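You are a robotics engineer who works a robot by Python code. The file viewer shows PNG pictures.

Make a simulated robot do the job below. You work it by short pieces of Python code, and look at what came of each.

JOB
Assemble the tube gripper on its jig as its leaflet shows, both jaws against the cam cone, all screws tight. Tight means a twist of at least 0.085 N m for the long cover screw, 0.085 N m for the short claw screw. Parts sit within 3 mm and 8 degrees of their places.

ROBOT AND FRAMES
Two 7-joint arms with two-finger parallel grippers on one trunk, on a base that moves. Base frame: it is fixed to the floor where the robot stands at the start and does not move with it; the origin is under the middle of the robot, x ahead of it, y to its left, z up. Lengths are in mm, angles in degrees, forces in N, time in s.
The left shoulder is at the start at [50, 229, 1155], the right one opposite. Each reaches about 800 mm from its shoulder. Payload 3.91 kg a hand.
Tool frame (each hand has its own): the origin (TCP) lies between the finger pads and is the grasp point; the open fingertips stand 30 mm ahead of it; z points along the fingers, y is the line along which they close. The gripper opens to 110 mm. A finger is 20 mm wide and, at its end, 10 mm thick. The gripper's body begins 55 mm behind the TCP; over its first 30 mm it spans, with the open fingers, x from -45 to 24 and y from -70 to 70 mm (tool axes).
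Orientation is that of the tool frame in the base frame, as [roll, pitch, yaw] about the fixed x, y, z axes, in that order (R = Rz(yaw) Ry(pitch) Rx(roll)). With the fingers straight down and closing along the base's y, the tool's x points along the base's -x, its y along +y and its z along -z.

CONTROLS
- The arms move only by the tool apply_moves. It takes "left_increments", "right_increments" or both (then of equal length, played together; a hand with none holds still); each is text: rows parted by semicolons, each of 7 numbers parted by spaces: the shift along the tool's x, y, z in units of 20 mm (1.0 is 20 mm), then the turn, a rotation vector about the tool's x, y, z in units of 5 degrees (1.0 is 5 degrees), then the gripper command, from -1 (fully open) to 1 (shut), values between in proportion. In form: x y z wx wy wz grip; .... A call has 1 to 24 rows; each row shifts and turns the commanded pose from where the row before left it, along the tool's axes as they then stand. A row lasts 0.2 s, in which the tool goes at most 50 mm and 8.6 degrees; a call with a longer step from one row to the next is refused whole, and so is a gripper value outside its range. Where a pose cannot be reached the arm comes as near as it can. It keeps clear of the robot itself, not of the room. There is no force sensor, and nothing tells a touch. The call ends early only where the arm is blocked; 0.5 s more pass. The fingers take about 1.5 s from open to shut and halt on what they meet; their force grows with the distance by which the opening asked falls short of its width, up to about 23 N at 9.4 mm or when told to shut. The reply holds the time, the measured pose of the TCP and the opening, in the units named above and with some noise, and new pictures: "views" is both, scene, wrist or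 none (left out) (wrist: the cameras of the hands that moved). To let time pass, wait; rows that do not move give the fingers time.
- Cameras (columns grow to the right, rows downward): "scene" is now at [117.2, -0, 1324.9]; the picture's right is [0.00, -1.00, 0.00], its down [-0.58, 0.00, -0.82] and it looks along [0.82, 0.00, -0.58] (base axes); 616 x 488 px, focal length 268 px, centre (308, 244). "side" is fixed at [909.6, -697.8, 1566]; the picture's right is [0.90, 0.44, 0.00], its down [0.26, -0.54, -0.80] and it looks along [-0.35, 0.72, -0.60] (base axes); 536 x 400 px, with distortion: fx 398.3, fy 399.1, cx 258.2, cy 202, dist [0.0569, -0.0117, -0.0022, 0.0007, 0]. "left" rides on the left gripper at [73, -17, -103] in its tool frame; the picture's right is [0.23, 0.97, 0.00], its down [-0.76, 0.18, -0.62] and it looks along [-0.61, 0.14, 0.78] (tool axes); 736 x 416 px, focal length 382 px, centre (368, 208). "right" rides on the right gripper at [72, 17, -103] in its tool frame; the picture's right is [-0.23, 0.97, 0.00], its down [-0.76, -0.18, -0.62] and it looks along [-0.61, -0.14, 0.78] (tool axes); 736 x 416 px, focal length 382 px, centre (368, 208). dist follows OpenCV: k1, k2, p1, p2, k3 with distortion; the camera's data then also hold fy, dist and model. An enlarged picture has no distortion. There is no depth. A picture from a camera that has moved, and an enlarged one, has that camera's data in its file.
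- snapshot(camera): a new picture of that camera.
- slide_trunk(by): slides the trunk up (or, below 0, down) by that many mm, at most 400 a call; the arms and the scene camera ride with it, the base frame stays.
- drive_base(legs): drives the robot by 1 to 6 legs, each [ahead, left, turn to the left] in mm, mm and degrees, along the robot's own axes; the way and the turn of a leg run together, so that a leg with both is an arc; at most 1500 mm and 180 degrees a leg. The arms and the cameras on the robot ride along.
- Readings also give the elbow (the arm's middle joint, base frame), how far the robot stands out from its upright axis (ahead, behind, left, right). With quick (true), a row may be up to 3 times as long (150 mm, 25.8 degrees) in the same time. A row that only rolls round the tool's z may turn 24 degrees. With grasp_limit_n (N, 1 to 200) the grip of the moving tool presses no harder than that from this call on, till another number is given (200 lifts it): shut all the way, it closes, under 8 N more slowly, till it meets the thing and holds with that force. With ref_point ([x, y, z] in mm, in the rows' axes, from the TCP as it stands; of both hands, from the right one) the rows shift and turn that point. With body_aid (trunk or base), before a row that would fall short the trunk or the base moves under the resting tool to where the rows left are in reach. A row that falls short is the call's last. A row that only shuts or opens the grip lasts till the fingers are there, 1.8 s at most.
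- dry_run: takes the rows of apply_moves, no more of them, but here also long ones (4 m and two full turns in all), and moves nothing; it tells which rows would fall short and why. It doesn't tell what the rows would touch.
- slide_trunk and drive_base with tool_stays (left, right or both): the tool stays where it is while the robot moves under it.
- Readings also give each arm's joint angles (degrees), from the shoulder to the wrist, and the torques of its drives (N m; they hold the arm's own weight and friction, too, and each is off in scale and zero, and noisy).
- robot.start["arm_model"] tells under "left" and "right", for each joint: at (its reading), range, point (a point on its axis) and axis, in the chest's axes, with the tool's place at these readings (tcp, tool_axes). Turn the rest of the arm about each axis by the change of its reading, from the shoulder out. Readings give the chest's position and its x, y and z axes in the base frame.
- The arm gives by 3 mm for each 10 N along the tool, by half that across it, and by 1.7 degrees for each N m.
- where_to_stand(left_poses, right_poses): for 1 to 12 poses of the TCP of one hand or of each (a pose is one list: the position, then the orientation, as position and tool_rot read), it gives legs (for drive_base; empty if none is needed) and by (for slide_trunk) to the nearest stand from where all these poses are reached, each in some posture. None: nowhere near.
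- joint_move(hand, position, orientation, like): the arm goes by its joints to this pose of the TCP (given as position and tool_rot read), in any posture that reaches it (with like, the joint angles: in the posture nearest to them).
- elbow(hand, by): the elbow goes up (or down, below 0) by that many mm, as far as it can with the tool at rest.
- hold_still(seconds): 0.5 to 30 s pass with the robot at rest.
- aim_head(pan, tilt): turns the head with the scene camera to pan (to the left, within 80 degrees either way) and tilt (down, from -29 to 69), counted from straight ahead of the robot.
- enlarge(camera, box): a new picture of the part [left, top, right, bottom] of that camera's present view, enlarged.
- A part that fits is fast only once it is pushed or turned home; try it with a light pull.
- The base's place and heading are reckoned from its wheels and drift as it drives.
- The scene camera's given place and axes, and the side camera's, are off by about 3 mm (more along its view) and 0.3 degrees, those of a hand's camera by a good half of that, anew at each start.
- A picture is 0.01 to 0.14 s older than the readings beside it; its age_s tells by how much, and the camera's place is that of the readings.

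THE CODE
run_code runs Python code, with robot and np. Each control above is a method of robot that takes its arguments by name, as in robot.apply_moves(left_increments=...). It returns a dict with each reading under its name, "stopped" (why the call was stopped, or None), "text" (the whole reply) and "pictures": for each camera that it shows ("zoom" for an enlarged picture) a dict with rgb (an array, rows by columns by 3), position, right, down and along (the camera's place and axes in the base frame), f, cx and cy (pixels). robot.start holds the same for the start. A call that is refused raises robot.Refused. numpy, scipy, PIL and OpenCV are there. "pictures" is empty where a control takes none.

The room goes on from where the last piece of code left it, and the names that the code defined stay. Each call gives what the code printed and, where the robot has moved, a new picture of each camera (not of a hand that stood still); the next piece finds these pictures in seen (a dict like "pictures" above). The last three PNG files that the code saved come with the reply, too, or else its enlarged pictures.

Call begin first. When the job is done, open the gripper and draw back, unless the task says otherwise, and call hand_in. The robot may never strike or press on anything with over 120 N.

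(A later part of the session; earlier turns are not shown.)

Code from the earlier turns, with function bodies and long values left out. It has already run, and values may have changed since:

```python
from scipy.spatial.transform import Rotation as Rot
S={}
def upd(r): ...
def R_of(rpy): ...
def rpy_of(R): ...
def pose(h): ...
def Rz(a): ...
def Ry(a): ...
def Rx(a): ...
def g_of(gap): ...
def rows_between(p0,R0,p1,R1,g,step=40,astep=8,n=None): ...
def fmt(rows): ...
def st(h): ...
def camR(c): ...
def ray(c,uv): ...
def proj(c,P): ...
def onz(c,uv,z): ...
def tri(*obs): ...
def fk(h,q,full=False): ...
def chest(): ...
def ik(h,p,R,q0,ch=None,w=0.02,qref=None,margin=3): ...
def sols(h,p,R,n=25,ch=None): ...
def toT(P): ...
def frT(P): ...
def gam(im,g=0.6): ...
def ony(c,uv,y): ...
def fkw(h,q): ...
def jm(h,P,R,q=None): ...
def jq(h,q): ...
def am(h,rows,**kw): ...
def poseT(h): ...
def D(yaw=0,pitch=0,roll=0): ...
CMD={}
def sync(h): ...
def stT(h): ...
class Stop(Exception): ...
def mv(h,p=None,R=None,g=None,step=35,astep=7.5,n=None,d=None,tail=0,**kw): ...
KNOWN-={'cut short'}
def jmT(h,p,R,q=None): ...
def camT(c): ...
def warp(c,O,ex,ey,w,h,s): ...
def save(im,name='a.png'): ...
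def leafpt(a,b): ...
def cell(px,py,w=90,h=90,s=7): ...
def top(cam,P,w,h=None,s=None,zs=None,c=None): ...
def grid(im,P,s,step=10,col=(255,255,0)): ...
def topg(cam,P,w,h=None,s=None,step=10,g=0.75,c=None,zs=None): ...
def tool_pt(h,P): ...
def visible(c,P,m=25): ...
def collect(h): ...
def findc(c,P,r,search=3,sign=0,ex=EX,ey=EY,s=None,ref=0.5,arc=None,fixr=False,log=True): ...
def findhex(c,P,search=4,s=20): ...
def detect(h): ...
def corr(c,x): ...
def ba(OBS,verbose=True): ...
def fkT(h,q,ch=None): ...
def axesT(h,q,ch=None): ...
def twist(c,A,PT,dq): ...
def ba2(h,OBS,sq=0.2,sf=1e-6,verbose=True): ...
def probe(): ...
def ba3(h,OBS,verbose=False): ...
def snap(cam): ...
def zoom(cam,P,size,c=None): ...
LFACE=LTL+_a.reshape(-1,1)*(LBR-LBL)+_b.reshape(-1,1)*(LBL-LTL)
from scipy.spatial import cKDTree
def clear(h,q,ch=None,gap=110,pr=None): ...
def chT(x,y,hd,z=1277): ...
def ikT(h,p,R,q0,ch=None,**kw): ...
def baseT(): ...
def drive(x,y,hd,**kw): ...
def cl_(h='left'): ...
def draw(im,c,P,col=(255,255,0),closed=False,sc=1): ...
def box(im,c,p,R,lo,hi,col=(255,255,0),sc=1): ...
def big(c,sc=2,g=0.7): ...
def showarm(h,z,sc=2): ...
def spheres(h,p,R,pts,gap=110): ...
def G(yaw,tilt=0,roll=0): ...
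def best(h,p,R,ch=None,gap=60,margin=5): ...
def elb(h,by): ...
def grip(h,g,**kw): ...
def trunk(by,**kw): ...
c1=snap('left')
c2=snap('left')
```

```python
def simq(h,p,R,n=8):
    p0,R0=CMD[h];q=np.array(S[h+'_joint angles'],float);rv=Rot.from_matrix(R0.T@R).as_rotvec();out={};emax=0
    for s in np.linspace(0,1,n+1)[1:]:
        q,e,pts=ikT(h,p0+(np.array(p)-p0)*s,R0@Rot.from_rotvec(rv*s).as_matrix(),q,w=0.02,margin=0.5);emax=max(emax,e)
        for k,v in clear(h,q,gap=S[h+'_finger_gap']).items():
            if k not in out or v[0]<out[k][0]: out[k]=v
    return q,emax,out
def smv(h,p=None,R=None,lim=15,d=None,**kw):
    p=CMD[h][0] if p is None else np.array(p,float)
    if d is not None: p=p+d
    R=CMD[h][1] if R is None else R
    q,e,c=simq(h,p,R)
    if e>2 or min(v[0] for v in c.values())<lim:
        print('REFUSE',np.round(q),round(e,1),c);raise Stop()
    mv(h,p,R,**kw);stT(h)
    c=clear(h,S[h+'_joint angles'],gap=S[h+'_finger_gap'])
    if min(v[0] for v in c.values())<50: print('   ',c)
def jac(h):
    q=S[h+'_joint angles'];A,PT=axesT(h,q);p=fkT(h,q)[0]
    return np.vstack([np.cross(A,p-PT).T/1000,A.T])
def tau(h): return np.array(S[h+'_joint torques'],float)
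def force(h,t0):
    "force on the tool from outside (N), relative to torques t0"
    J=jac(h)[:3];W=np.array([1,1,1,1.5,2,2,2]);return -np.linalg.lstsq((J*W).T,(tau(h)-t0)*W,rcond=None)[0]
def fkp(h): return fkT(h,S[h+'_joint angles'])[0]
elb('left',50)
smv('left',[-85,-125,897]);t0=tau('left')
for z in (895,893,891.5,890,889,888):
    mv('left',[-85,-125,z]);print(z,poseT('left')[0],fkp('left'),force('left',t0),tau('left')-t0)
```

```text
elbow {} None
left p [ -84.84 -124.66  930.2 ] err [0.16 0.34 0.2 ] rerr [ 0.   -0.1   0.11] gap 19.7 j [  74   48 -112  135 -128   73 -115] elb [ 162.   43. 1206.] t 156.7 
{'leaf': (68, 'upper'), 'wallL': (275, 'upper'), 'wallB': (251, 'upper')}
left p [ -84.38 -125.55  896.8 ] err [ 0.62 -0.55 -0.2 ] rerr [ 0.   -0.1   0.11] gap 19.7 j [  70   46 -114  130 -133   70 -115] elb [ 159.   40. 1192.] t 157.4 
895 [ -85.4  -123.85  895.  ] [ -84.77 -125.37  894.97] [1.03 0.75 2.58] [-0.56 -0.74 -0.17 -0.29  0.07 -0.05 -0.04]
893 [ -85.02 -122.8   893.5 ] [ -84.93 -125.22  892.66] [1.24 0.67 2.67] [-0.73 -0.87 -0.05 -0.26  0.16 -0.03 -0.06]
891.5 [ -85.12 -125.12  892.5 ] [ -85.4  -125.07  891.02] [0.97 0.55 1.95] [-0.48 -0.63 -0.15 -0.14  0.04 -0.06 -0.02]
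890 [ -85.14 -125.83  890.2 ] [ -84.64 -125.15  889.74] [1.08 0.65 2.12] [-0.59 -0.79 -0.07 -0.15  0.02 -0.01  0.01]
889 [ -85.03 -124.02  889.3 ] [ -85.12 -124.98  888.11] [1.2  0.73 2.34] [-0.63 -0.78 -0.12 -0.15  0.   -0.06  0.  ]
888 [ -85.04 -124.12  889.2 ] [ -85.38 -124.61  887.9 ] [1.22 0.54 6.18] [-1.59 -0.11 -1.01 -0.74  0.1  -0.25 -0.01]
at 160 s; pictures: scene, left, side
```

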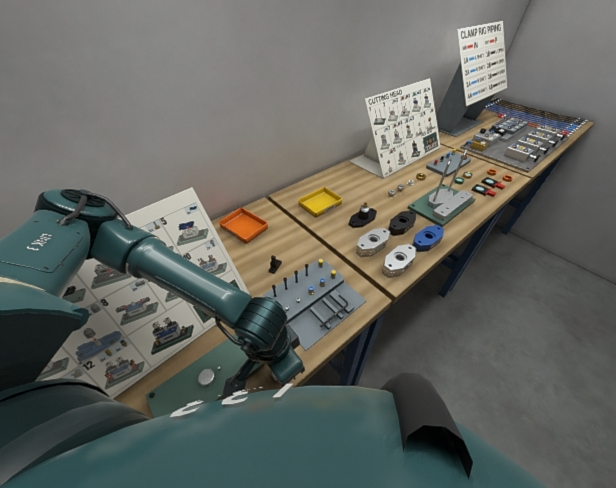

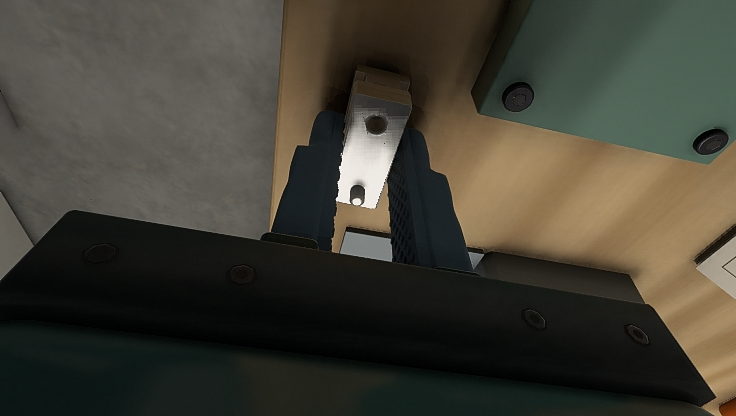

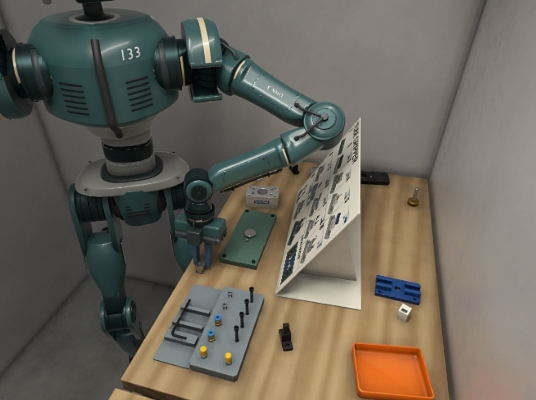

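```python
mv('left',[-85,-125,888.8]);grip('left',g_of(42));smv('left',[-85,-125,960])
save(topg('left',[-85,-125,870],80,80,8),'a.png')
for yaw,tilt in ((0,12),(-15,12),(-15,20),(-30,15),(0,20),(15,15)):
    R=G(yaw,tilt);p=np.array([414,289,876])-30*R[:,2]
    b=best('left',p,R,gap=42,margin=6)
    for s in b[:2]: print(yaw,tilt,np.round(s[1]),s[2],np.round(s[3]))
```

```text
gap 41.6 
left p [ -84.96 -125.35  957.3 ] err [ 0.04 -0.35 -2.7 ] rerr [-0.1  -0.1   0.31] gap 41.6 j [  77   49 -109  138 -123   75 -116] elb [ 167.   43. 1217.] t 163.1 
0 12 [-36.  99. -41.  54. -14.  33. 166.] {'leaf': (37, 'fore'), 'wallL': (97, 'body'), 'wallB': (30, 'back')} [ 150.  241. 1293.]
0 12 [-36.  99. -41.  54. -14.  33. 166.] {'leaf': (37, 'fore'), 'wallL': (97, 'body'), 'wallB': (30, 'back')} [ 150.  242. 1293.]
-15 12 [ 91.  63. 139.  52.  67.  48. 113.] {'leaf': (32, 'fore'), 'wallL': (89, 'body'), 'wallB': (22, 'back')} [ 177.  145. 1261.]
-15 12 [  89.   97. -138.   52.  -50.   42.  164.] {'leaf': (30, 'fore'), 'wallL': (89, 'body'), 'wallB': (22, 'back')} [ 121.  293. 1260.]
-15 20 [  79.  102. -130.   61.  -51.   30.  165.] {'leaf': (27, 'fore'), 'wallL': (76, 'upper'), 'wallB': (36, 'back')} [ 106.  312. 1270.]
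-15 20 [  83.  103. -132.   61.  -54.   31.  166.] {'leaf': (26, 'fore'), 'wallL': (73, 'upper'), 'wallB': (36, 'back')} [ 104.  315. 1267.]
-30 15 [  90.   98. -141.   51.  -41.   41.  141.] {'leaf': (34, 'fore'), 'wallL': (80, 'wrist'), 'wallB': (21, 'back')} [ 117.  297. 1258.]
-30 15 [  91.   98. -141.   51.  -41.   41.  141.] {'leaf': (33, 'fore'), 'wallL': (80, 'wrist'), 'wallB': (21, 'back')} [ 117.  298. 1258.]
0 20 [-11. 100. -64.  64. -16.  18. 166.] {'leaf': (21, 'cam'), 'wallL': (97, 'body'), 'wallB': (44, 'back')} [ 142.  256. 1307.]
0 20 [-11. 100. -64.  64. -16.  18. 166.] {'leaf': (21, 'cam'), 'wallL': (97, 'body'), 'wallB': (44, 'back')} [ 142.  256. 1307.]
15 15 [ 93.  57. 135.  60.  72.  39. 140.] {'leaf': (29, 'fore'), 'wallL': (101, 'body'), 'wallB': (27, 'back')} [ 179.  113. 1267.]
15 15 [ 92.  56. 134.  60.  74.  40. 140.] {'leaf': (28, 'fore'), 'wallL': (101, 'body'), 'wallB': (27, 'back')} [ 179.  110. 1264.]
at 163 s; pictures: scene, left, side, a.png
```

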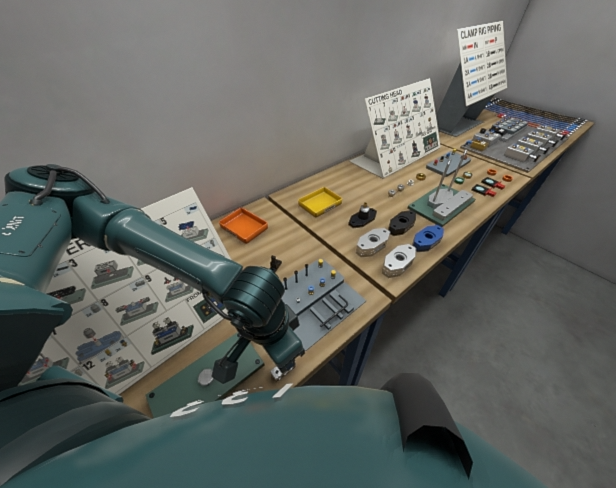

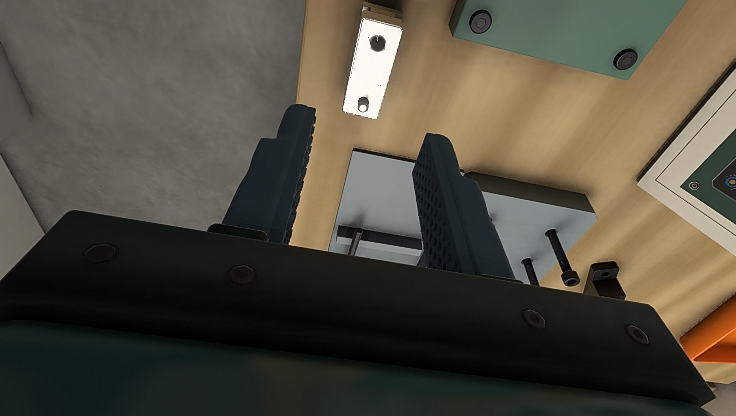

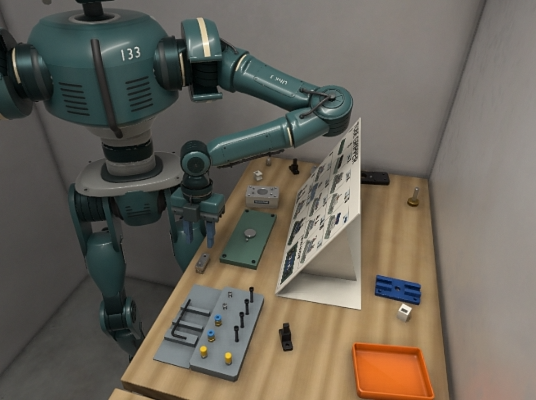

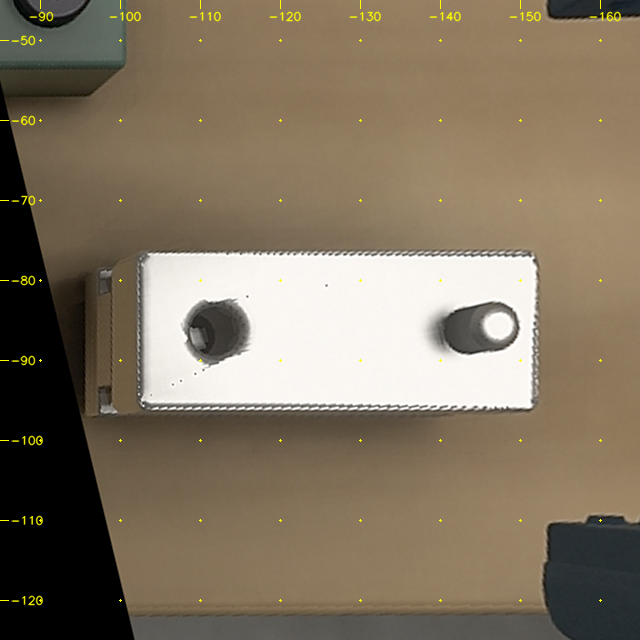

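```python
smv('left',[0,-170,1090],G(-50,6));smv('left',[130,-150,1200],G(-10,8));smv('left',[300,50,1210],G(20,13));smv('left',[340,240,1200],G(20,13))
elb('left',50)
smv('left',[370,270,1080],G(20,13))
def ppist():
    z=zoom('left',[414,289,880],90);save(topg('left',[420,292,863],80,80,9,c=z),'a.png');return z
z=ppist()
```

```text
left p [  -0.89 -169.72 1089.7 ] err [-0.89  0.28 -0.3 ] rerr [-0.26  0.3   0.06] gap 41.6 j [ 93  57 -93 130 -95  88 -97] elb [ 175.   77. 1284.] t 164.7 
left p [ 130.48 -148.01 1199.2 ] err [ 0.48  1.99 -0.8 ] rerr [ 0. -0.  0.] gap 41.6 j [108  67 -89 114 -84 104 -84] elb [ 176.  139. 1316.] t 166.4 
left p [ 299.8   49.8 1211.4] err [-0.2 -0.2  1.4] rerr [-0.06 -0.13  0.18] gap 41.6 j [ 106   96  -83  102 -100  111  -99] elb [ 132.  278. 1274.] t 168.6 
left p [ 339.81  239.84 1200.1 ] err [-0.19 -0.16  0.1 ] rerr [-0.18 -0.07  0.26] gap 41.6 j [  93  117  -73   90 -102  102 -130] elb [  51.  363. 1284.] t 170.4 
    {'leaf': (118, 'fing'), 'wallL': (26, 'upper'), 'wallB': (88, 'back')}
elbow {} None
left p [ 340.59  240.21 1202.8 ] err [0.59 0.21 2.8 ] rerr [-0.18 -0.07  0.26] gap 41.6 j [  74  120  -66   90  -92   92 -128] elb [  40.  368. 1332.] t 171.5 
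{'leaf': (119, 'fing'), 'wallL': (22, 'upper'), 'wallB': (88, 'back')}
left p [ 370.74  270.73 1079.3 ] err [ 0.74  0.73 -0.7 ] rerr [-0.22  0.03  0.26] gap 41.6 j [  74  118  -86   83  -91   72 -133] elb [  48.  361. 1308.] t 172.7 
    {'leaf': (54, 'cam'), 'wallL': (27, 'upper'), 'wallB': (59, 'back')}
at 173 s; pictures: scene, left, side, a.png
```

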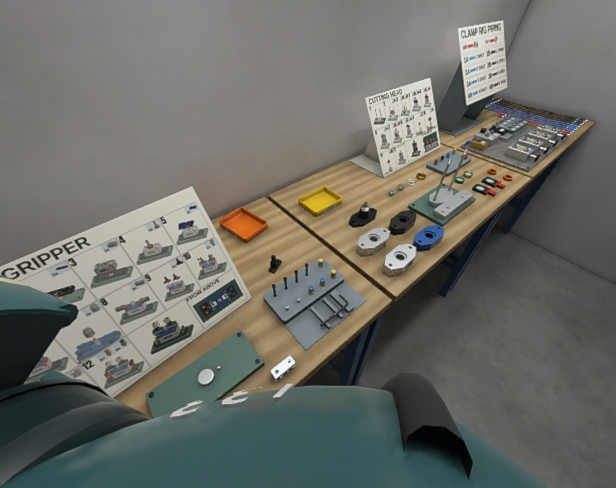

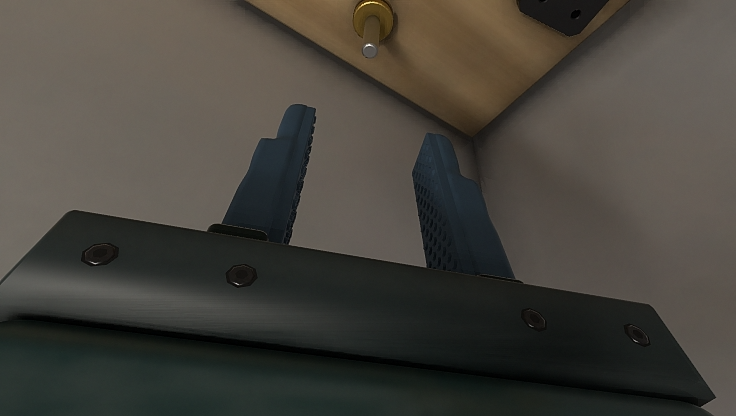

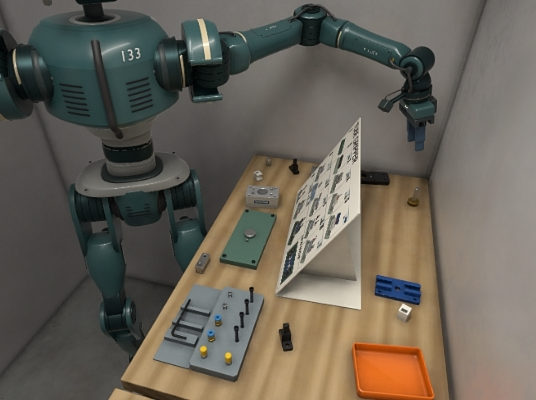

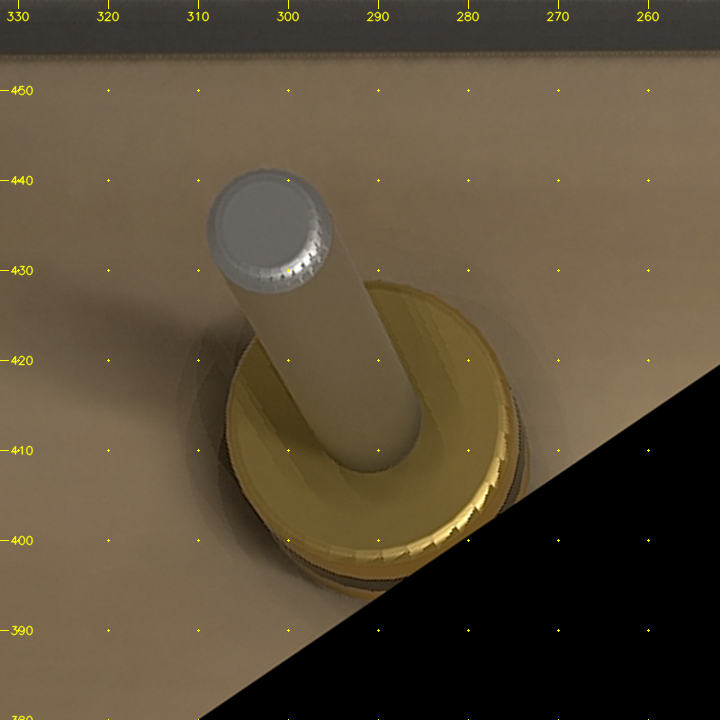

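```python
R=G(20,13);pg=np.array([413.3,291,877])-30*R[:,2];print(pg)
smv('left',pg+[-5,-2,100],R);cl_()
smv('left',pg+[-3,-1,45],R);cl_()
z=ppist()
save(showarm('left',zoom('side',[330,280,1050],400)),'b.png')
print(simq('left',pg,R))
```

```text
[406.96 288.69 906.23]
left p [ 402.01  287.97 1006.1 ] err [ 0.05  1.27 -0.13] rerr [-0.22  0.03  0.26] gap 41.6 j [  75  109 -100   69  -85   59 -140] elb [  81.  332. 1294.] t 173.7 
    {'leaf': (57, 'cam'), 'wallL': (53, 'upper'), 'wallB': (27, 'back')}
{'leaf': (57, 'cam'), 'wallL': (53, 'upper'), 'wallB': (27, 'back')}
left p [404.5  288.24 951.7 ] err [0.54 0.55 0.47] rerr [-0.18 -0.07  0.26] gap 41.6 j [  74  104 -111   64  -78   49 -141] elb [ 103.  319. 1281.] t 174.5 
    {'leaf': (49, 'fore'), 'wallL': (72, 'upper'), 'wallB': (25, 'back')}
{'leaf': (49, 'fore'), 'wallL': (72, 'upper'), 'wallB': (25, 'back')}
(array([  73.66,   96.75, -122.78,   57.39,  -65.66,   40.65, -146.07]), np.float64(0.0017221894957115181), {'leaf': (25, 'fore'), 'wallL': (75, 'upper'), 'wallB': (22, 'back')})
at 174 s; pictures: scene, left, side, a.png, b.png
```

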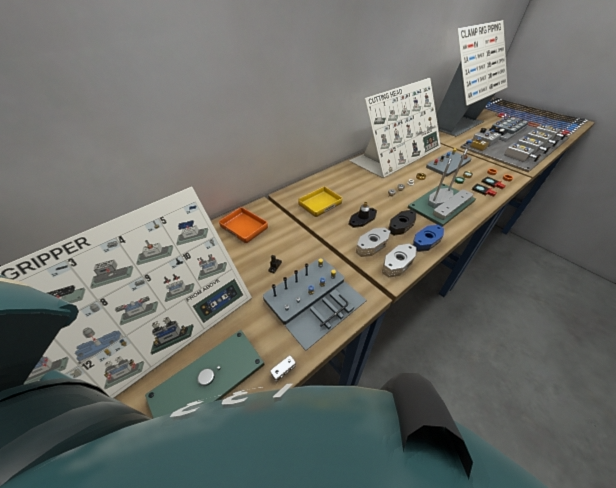

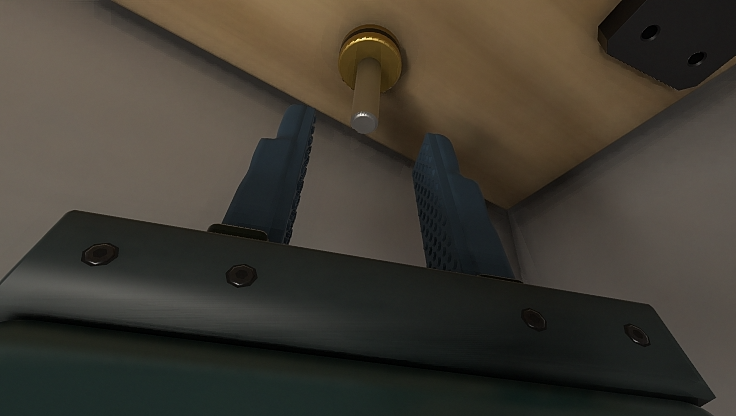

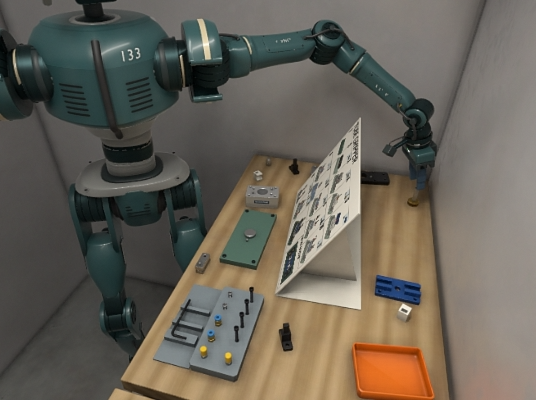

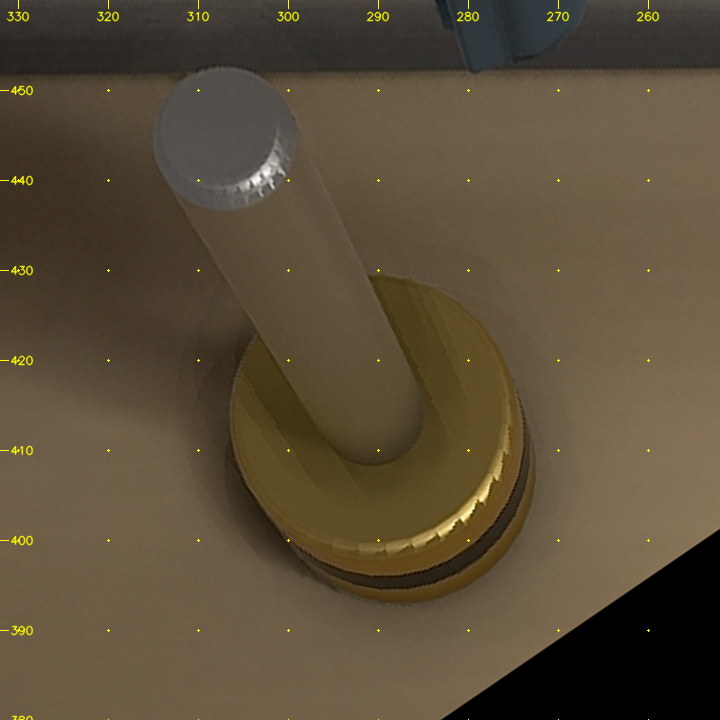

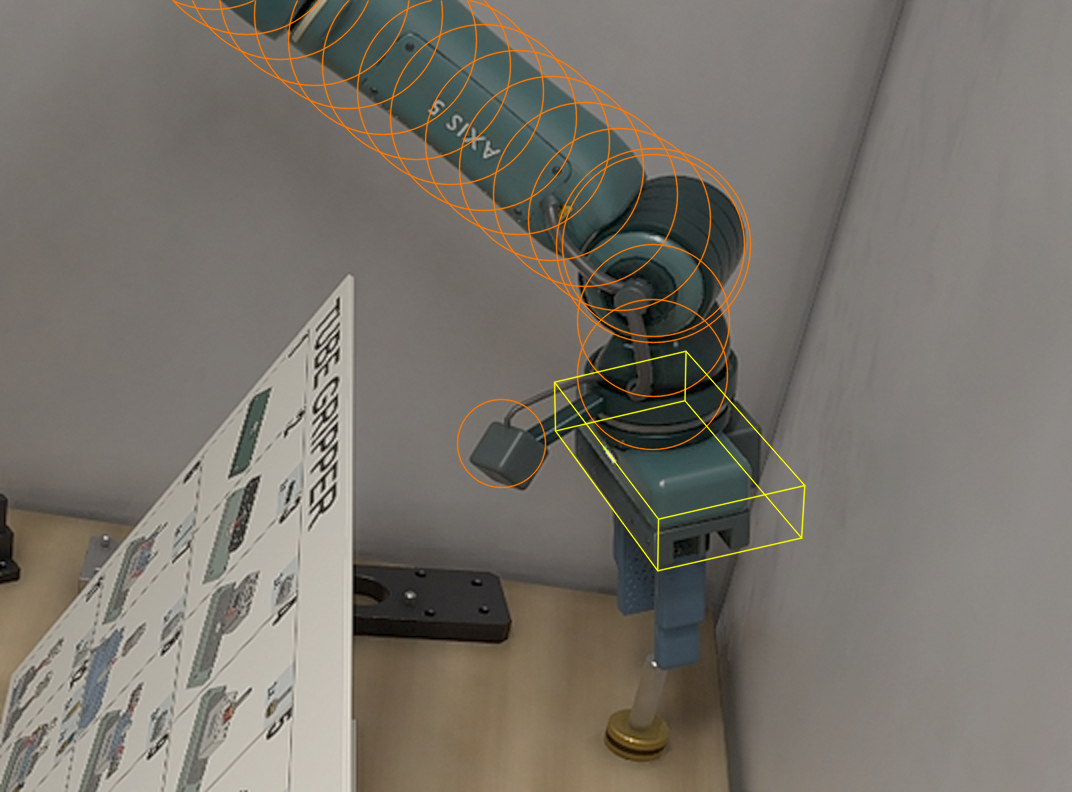

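```python
pg=np.array([413.9,290.4,889])-17*R[:,2];print(pg)
smv('left',pg+[-1,0,20],R,step=15);smv('left',pg,R,step=12);cl_()
grip('left',1);stT('left');PG=fkp('left');print(PG)
c1=snap('left')
smv('left',d=[-2,0,30],step=15)
c2=snap('left');save(np.vstack([gam(c1['rgb'][:250]),gam(c2['rgb'][:250])]))
```

```text
[410.31 289.09 905.56]
left p [410.04 290.31 925.9 ] err [0.73 1.22 0.34] rerr [-0.18 -0.07  0.26] gap 41.6 j [  74   99 -118   59  -70   44 -145] elb [ 119.  298. 1275.] t 175.3 
    {'leaf': (36, 'fore'), 'wallL': (89, 'upper'), 'wallB': (20, 'back')}
left p [409.74 289.75 905.2 ] err [-0.57  0.66 -0.36] rerr [-0.18 -0.07  0.26] gap 41.6 j [  73   96 -123   56  -63   40 -147] elb [ 124.  285. 1268.] t 176.1 
    {'leaf': (25, 'fore'), 'wallL': (99, 'body'), 'wallB': (20, 'back')}
{'leaf': (25, 'fore'), 'wallL': (99, 'body'), 'wallB': (20, 'back')}
gap 11.7 
left p [409.92 289.62 905.1 ] err [-0.39  0.53 -0.46] rerr [-0.18 -0.07  0.26] gap 11.7 j [  73   96 -123   56  -63   40 -147] elb [ 124.  285. 1268.] t 177.5 
[409.61 289.53 905.08]
left p [408.38 288.37 935.4 ] err [ 0.07 -0.73 -0.16] rerr [-0.18 -0.07  0.26] gap 11.7 j [  75  101 -115   61  -74   47 -143] elb [ 111.  306. 1274.] t 178.5 
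    {'leaf': (40, 'fore'), 'wallL': (81, 'upper'), 'wallB': (21, 'back')}
at 179 s; pictures: scene, left, side, a.png
```

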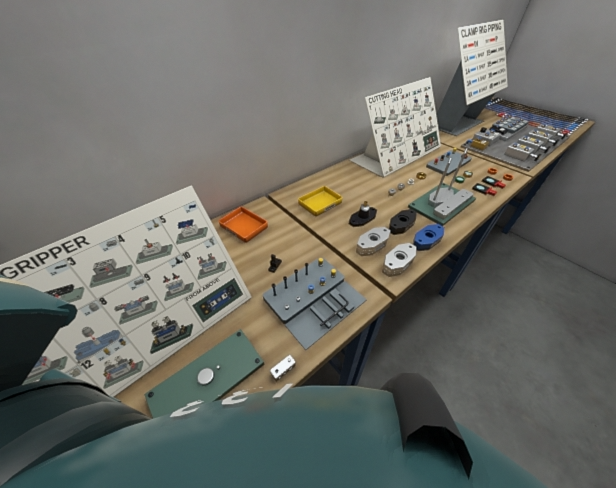

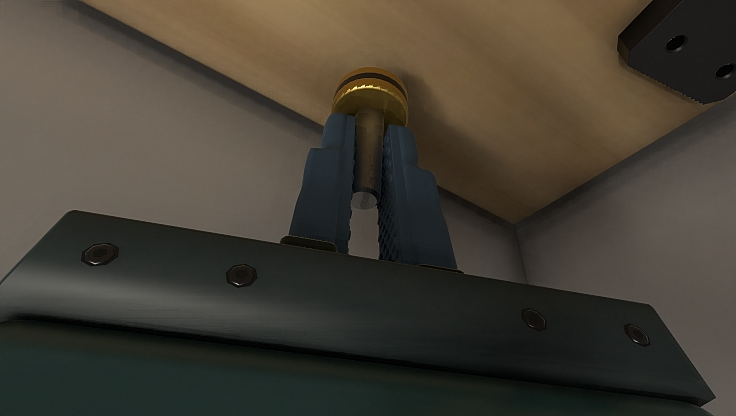

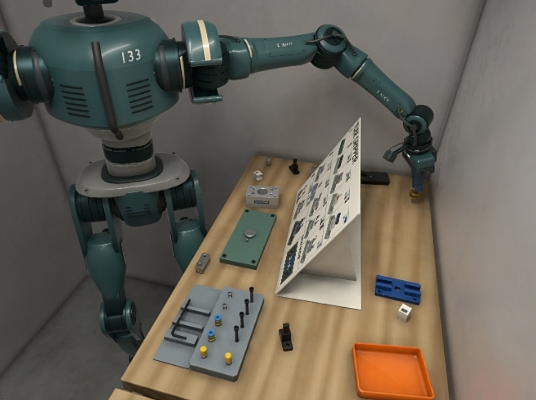

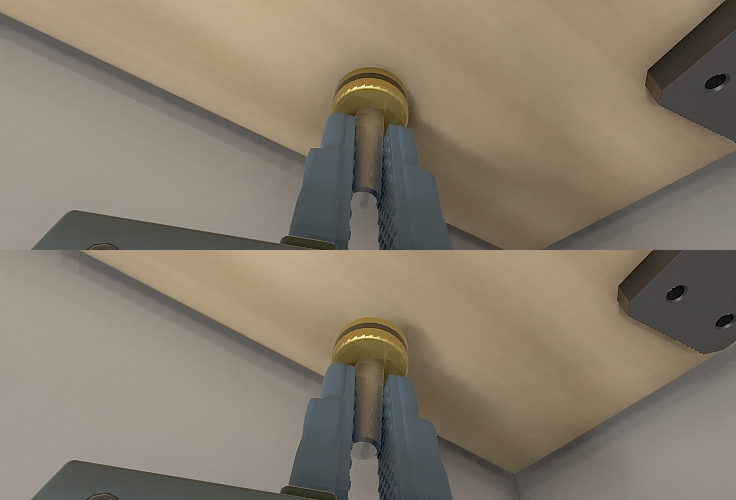

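```python
def touch(h,zend,step=1.0,thr=3.0,pre=2,verbose=True,ax=(0,0,-1)):
    "go along ax in steps until the force against it rises by thr over the moving baseline; zend: greatest travel"
    ax=np.array(ax,float);t0=tau(h);F=[];tr=0;hit=False
    while tr<zend-1e-6:
        mv(h,d=ax*step);tr+=step;f=force(h,t0);F.append(-f@ax)
        if len(F)>pre:
            base=np.median(F[pre-1:-1][:6])
            if F[-1]-base>thr: hit=True;break
    if verbose: print('touch',hit,'cmd',CMD[h][0],'fk',fkp(h),'F',np.round(F,1))
    return hit
smv('left',[385,275,1060]);smv('left',[360,230,1215]);smv('left',[300,50,1215]);smv('left',[130,-150,1210],G(-10,13));smv('left',[20,-160,1060],G(-50,13))
smv('left',[0,-146,935],G(-60,13));cl_()
save(gam(zoom('side',[0,-148,880],150)['rgb']),'b.png')
```

```text
left p [ 384.3   275.05 1061.6 ] err [-0.7   0.05  1.6 ] rerr [-0.22  0.03  0.26] gap 11.7 j [  72  114  -89   78  -88   67 -136] elb [  66.  352. 1315.] t 179.8 
    {'leaf': (53, 'cam'), 'wallL': (37, 'upper'), 'wallB': (45, 'back')}
left p [ 361.04  230.1  1215.5 ] err [1.04 0.1  0.5 ] rerr [-0.22  0.03  0.26] gap 11.7 j [  69  115  -59   84  -92   95 -130] elb [  60.  351. 1332.] t 181.2 
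    {'leaf': (145, 'fing'), 'wallL': (37, 'upper'), 'wallB': (68, 'back')}
left p [ 300.07   50.76 1214.7 ] err [ 0.07  0.76 -0.3 ] rerr [-0.  -0.   0.3] gap 11.7 j [ 65  97 -45 101 -96 107 -98] elb [ 128.  283. 1303.] t 182.8 
left p [ 130.63 -150.06 1209.9 ] err [ 0.63 -0.06 -0.1 ] rerr [-0.03 -0.2   0.1 ] gap 11.7 j [ 87  64 -64 116 -94 114 -82] elb [ 178.  118. 1285.] t 184.9 
left p [  21.09 -159.69 1060.6 ] err [1.09 0.31 0.6 ] rerr [-0.26  0.16 -0.07] gap 11.7 j [  72   62  -79  134 -113   90  -99] elb [ 176.  112. 1239.] t 186.7 
left p [   1.96 -144.94  936.3 ] err [1.96 1.06 1.3 ] rerr [0.04 0.13 0.08] gap 11.7 j [  57   60  -90  130 -134   76 -105] elb [ 163.  123. 1185.] t 188.0 
    {'leaf': (47, 'upper'), 'wallL': (267, 'upper'), 'wallB': (248, 'upper')}
{'leaf': (47, 'upper'), 'wallL': (267, 'upper'), 'wallB': (248, 'upper')}
at 188 s; pictures: scene, left, side, b.png
```

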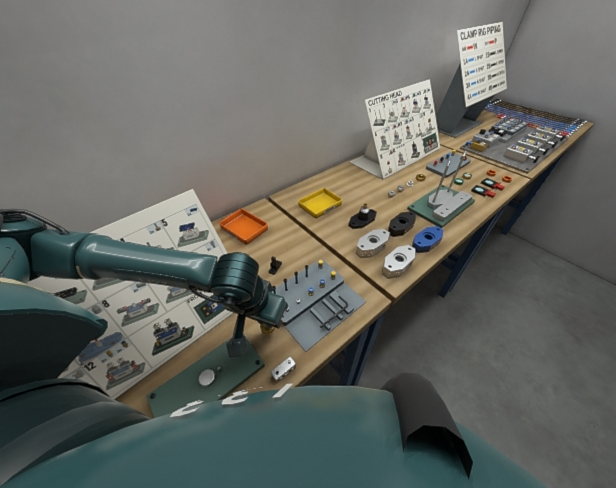

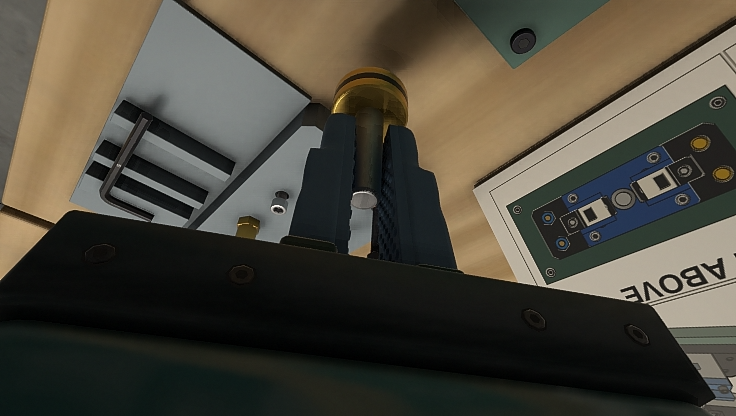

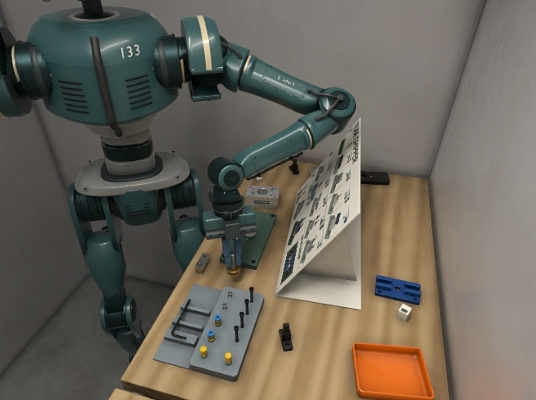

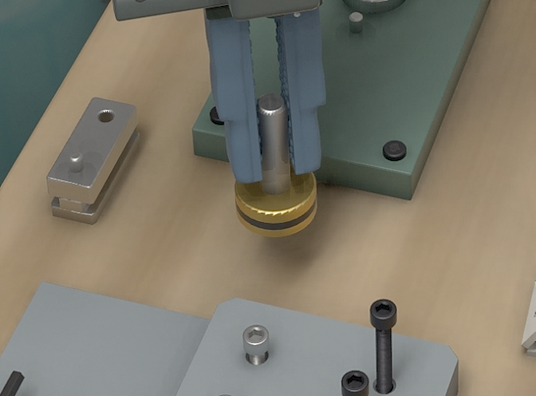

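```python
elb('left',35);smv('left',[0,-143,912]);touch('left',10)
mv('left',d=[0,0,0.8]);grip('left',g_of(36));smv('left',d=[0,0,70],step=20)
save(gam(zoom('side',[0,-148,880],150)['rgb']),'b.png')
for n,P,Rs in (('cover',[373,-72,887],[G(89,0,8),G(89,0,0),G(-1,0,0),G(179,0,0)]),('pad2',[390,-142,890],[G(-22,5),G(68,0)])):
  for y in (-100,-160):
    for R in Rs:
        b=best('left',P,R,chT(-354,y,-59.4),gap=108 if n=='cover' else 45,margin=6)
        for s in b[:1]: print(n,y,np.round(rpy_of(R)),np.round(s[1]),s[2],np.round(s[3]))
```

```text
elbow {} None
left p [   2.11 -145.27  936.8 ] err [2.11 0.73 1.8 ] rerr [-0.1   0.17  0.26] gap 11.7 j [  74   59 -108  130 -132   70  -98] elb [ 173.  101. 1221.] t 188.9 
{'leaf': (74, 'upper'), 'wallL': (275, 'upper'), 'wallB': (240, 'upper')}
left p [   0.58 -143.58  913.3 ] err [ 0.58 -0.58  1.3 ] rerr [-0.01  0.22  0.16] gap 11.7 j [  71   58 -110  128 -135   67  -98] elb [ 173.   95. 1214.] t 189.6 
touch True cmd [   0. -143.  904.] fk [   0.58 -143.62  905.39] F [1.3 1.2 1.2 1.5 0.9 1.1 2.8 5.8]
gap 36.5 
left p [   1.09 -144.69  977.  ] err [ 1.09 -1.69  2.2 ] rerr [-0.18  0.12  0.15] gap 36.5 j [  78   61 -104  134 -126   74 -100] elb [ 177.  106. 1237.] t 196.2 
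cover -100 [172.   0. -91.] [  87.   70. -141.   50.  -45.   58.  -68.] {'leaf': (11, 'fing'), 'wallL': (371, 'upper'), 'wallB': (18, 'fing')} [ 175.   17. 1255.]
cover -100 [-180.    0.  -91.] [  93.   75. -141.   62.  -61.   49.  -57.] {'leaf': (12, 'fing'), 'wallL': (342, 'upper'), 'wallB': (25, 'fing')} [ 170.   46. 1266.]
cover -100 [180.   0. 179.] [  93.   75. -141.   62.  -61.   49. -147.] {'leaf': (1, 'cam'), 'wallL': (342, 'upper'), 'wallB': (49, 'back')} [ 170.   46. 1266.]
cover -100 [180.   0.  -1.] [  93.   75. -141.   62.  -61.   49.   33.] {'leaf': (16, 'fore'), 'wallL': (343, 'upper'), 'wallB': (-6, 'cam')} [ 171.   45. 1266.]
cover -160 [172.   0. -91.] [  87.   76. -141.   51.  -46.   58.  -73.] {'leaf': (11, 'fing'), 'wallL': (396, 'upper'), 'wallB': (18, 'fing')} [ 168.   -8. 1256.]
cover -160 [-180.    0.  -91.] [  94.   83. -141.   62.  -63.   50.  -63.] {'leaf': (12, 'fore'), 'wallL': (364, 'upper'), 'wallB': (25, 'fing')} [ 159.   24. 1265.]
cover -160 [180.   0. 179.] [  94.   83. -141.   62.  -63.   50. -153.] {'leaf': (1, 'cam'), 'wallL': (364, 'upper'), 'wallB': (49, 'back')} [ 159.   24. 1265.]
cover -160 [180.   0.  -1.] [ 94.  42. 141.  62.  55.  47. -30.] {'leaf': (13, 'fore'), 'wallL': (444, 'fing'), 'wallB': (-6, 'cam')} [ 168. -168. 1275.]
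pad2 -100 [180.   5. 158.] [  91.   66. -141.   57.  -59.   45. -163.] {'leaf': (6, 'cam'), 'wallL': (391, 'upper'), 'wallB': (30, 'back')} [ 178.   -3. 1264.]
pad2 -100 [-180.    0. -112.] [  88.   63. -141.   50.  -51.   52.  -79.] {'leaf': (19, 'fore'), 'wallL': (409, 'upper'), 'wallB': (20, 'body')} [ 178.  -21. 1256.]
pad2 -160 [180.   5. 158.] [  91.   75. -138.   61.  -64.   45. -166.] {'leaf': (6, 'cam'), 'wallL': (403, 'upper'), 'wallB': (30, 'back')} [ 171.  -15. 1264.]
pad2 -160 [-180.    0. -112.] [  90.   71. -141.   55.  -55.   51.  -82.] {'leaf': (20, 'fore'), 'wallL': (424, 'upper'), 'wallB': (20, 'body')} [ 175.  -36. 1261.]
at 196 s; pictures: scene, left, side, b.png
```

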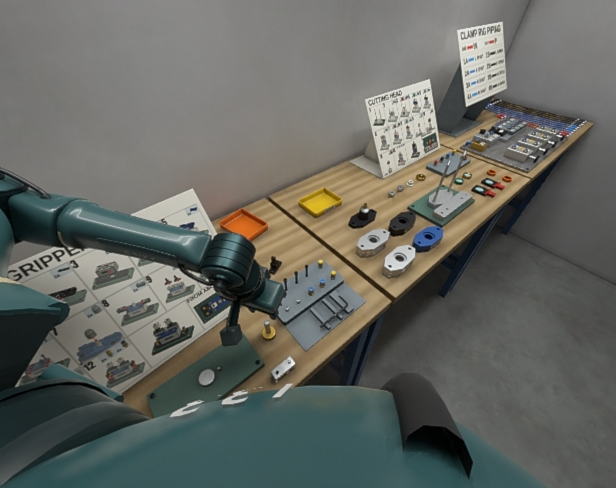

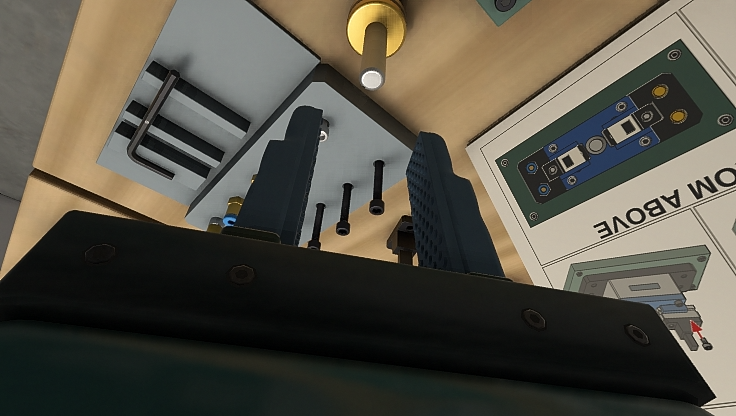

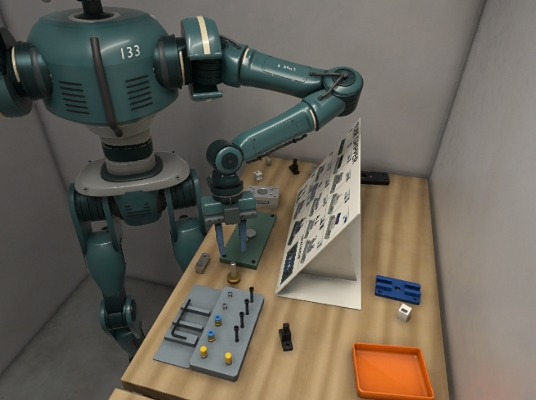

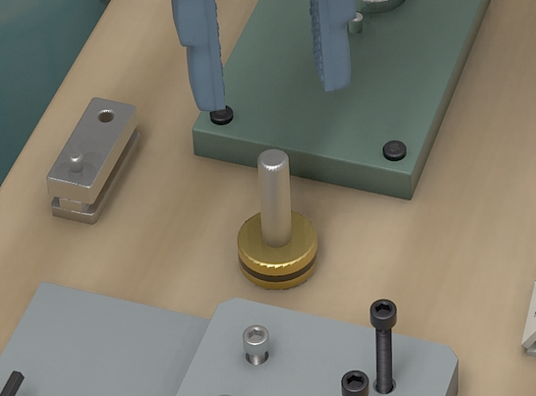

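```python
smv('left',[40,-160,1100],G(-40,8));smv('left',[150,-120,1205],G(0,5))
drive(-360,-130,-59.4);drive(-353,-130,-59.4)
smv('left',[300,-130,1205],G(0,0));smv('left',[370,-110,1150],G(68,-6))
c=snap('left');save(big(c,1.6),'a.png')
save(topg('left',[389,-142,875],70,70,10),'b.png')
```

```text
left p [  39.49 -159.58 1101.1 ] err [-0.51  0.42  1.1 ] rerr [-0.29  0.11  0.16] gap 36.5 j [ 93  63 -92 130 -96  89 -94] elb [ 179.  114. 1288.] t 197.6 
left p [ 149.14 -120.53 1206.1 ] err [-0.86 -0.53  1.1 ] rerr [-0.1   0.2  -0.31] gap 36.5 j [105  72 -86 113 -83 106 -80] elb [ 174.  165. 1311.] t 199.4 
base [-360.2 -129.1  -59.8] took 1.8  
base [-355.3 -128.6  -59.8] took 0.9  
left p [ 301.84 -130.4  1204.4 ] err [ 1.84 -0.4  -0.6 ] rerr [-0.  -0.3 -0.2] gap 36.5 j [ 102   93  -81   92  -90  111 -122] elb [ 140.   99. 1284.] t 204.1 
left p [ 371.19 -110.84 1149.6 ] err [ 1.19 -0.84 -0.4 ] rerr [ 0.24 -0.2   0.21] gap 36.5 j [ 94  91 -82  73 -88  99 -70] elb [ 143.   86. 1282.] t 206.5 
    {'leaf': (85, 'fing'), 'wallL': (301, 'upper'), 'wallB': (36, 'body')}
at 207 s; pictures: scene, right, left, side, a.png, b.png
```

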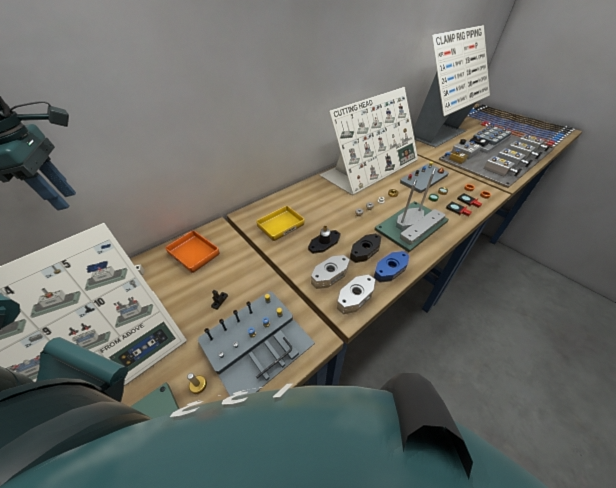

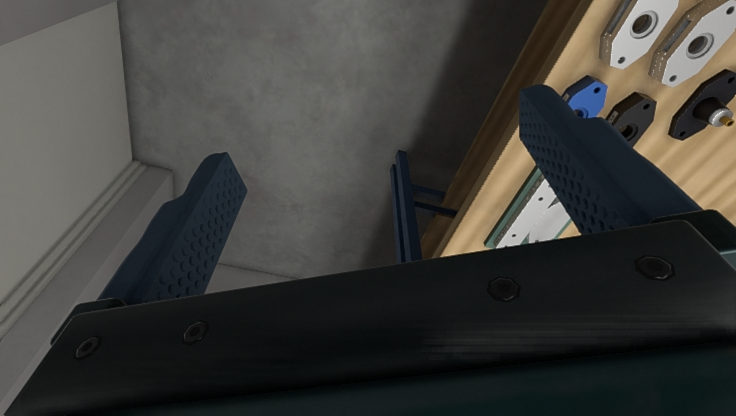

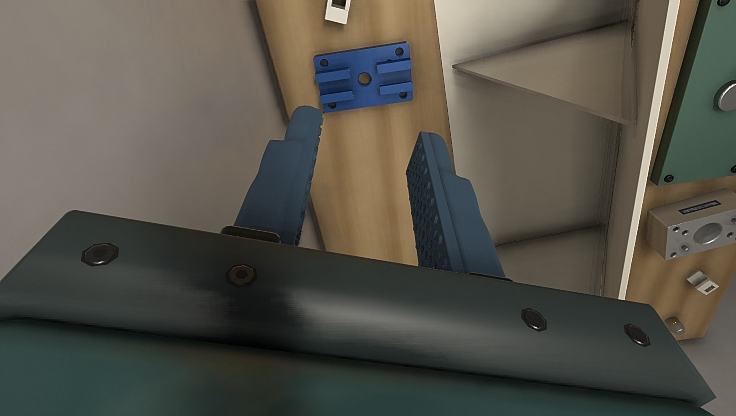

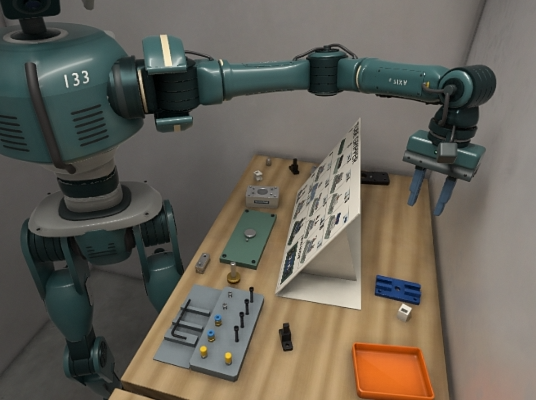

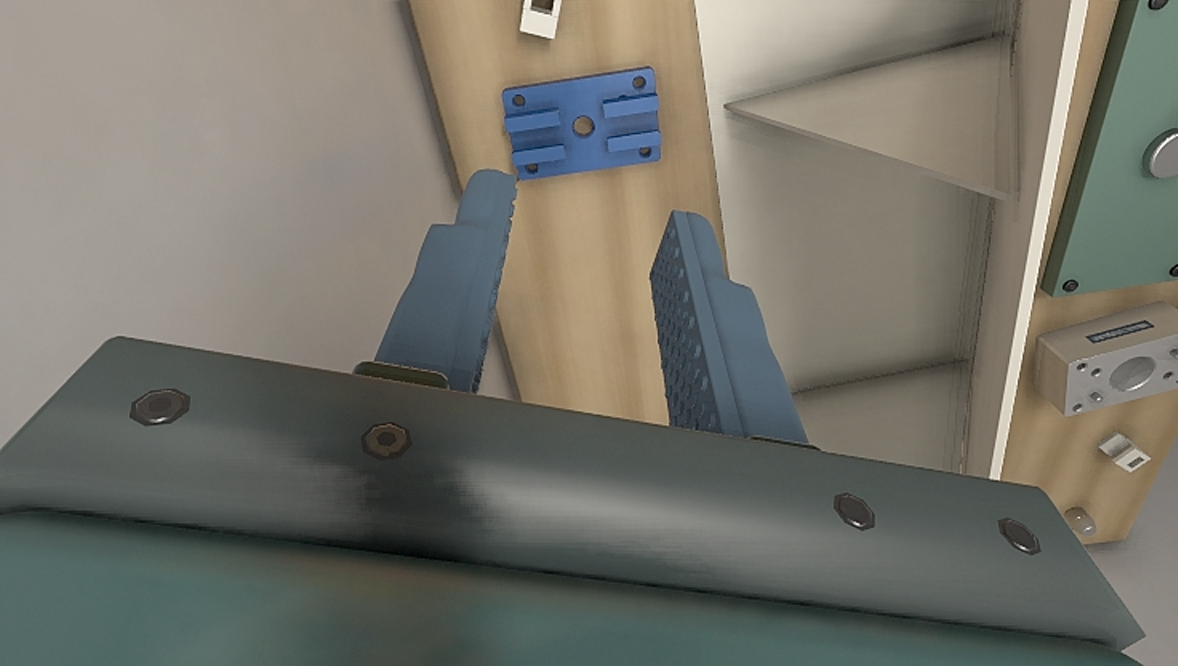

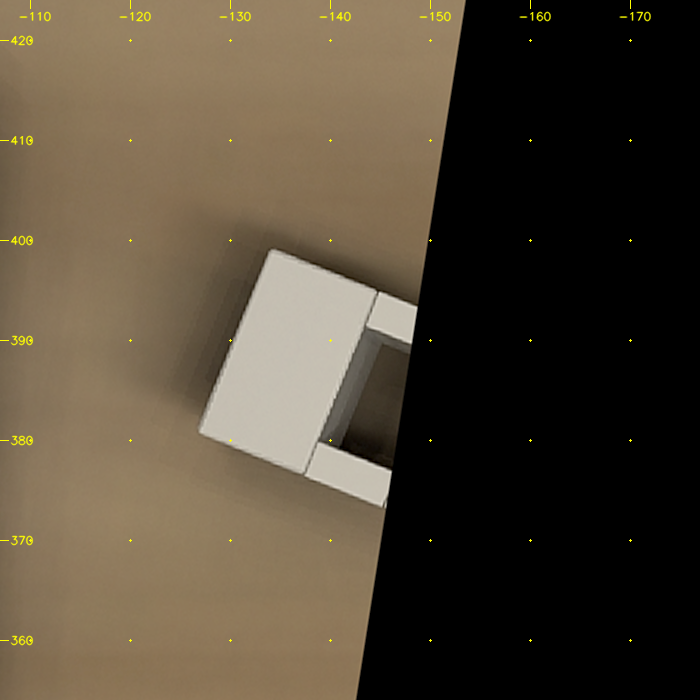

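```python
g0=onz(c,(725/1.6,105/1.6),854);print('gusset tip',g0,'top',ony(c,(1008/1.6,195/1.6),g0[1]))
print('top edge',onz(c,(1088/1.6,5/1.6),1113),onz(c,(1002/1.6,480/1.6),1113),onz(c,(1072/1.6,5/1.6),1113))
gt=ony(c,(1008/1.6,195/1.6),g0[1]);s_=np.linspace(0,1,30)[:,None]
GUS=np.vstack([g0*(1-s_)+gt*s_,(g0*(1-s_)+gt*s_)+[-15,230,0]])
LTREE=cKDTree(np.vstack([LFACE,LFACE+[4,0,-2],GUS]))
R=G(68,0);grip('left',g_of(42))
smv('left',[383,-141,1060],R);elb('left',40);smv('left',[385.6,-141.2,950],R);cl_()
save(topg('left',[386,-142,876],60,60,11,step=5),'b.png');print(simq('left',[385.6,-141.2,890],R))
```

```text
gusset tip [280.53 -69.39 854.  ] top [ 216.03  -69.39 1046.45]
top edge [ 253.32 -143.69 1113.  ] [ 240.72    6.51 1113.  ] [ 256.81 -144.23 1113.  ]
gap 42.4 
left p [ 384.43 -142.32 1058.6 ] err [ 1.43 -1.32 -1.4 ] rerr [-0.13 -0.06  0.1 ] gap 42.4 j [ 83  85 -88  70 -89  85 -67] elb [ 159.   55. 1277.] t 208.7 
    {'leaf': (67, 'body'), 'wallL': (333, 'upper'), 'wallB': (26, 'body')}
elbow {} None
left p [ 383.54 -142.77 1059.4 ] err [ 0.54 -1.77 -0.6 ] rerr [-0.17 -0.15  0.1 ] gap 42.4 j [ 123   83 -136   70  -82   79  -67] elb [ 160.   50. 1302.] t 210.4 
{'leaf': (67, 'body'), 'wallL': (337, 'upper'), 'wallB': (26, 'body')}
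left p [ 386.1  -141.49  950.5 ] err [ 0.5  -0.29  0.5 ] rerr [-0.17 -0.15  0.1 ] gap 42.4 j [  99   77 -130   63  -72   62  -71] elb [ 168.   20. 1271.] t 212.5 
    {'leaf': (49, 'fore'), 'wallL': (367, 'upper'), 'wallB': (25, 'body')}
{'leaf': (49, 'fore'), 'wallL': (367, 'upper'), 'wallB': (25, 'body')}
(array([  85.35,   70.64, -130.29,   55.3 ,  -62.02,   53.62,  -76.36]), np.float64(0.00112303908315187), {'leaf': (14, 'fore'), 'wallL': (372, 'upper'), 'wallB': (25, 'body')})
at 213 s; pictures: scene, left, side, b.png
```

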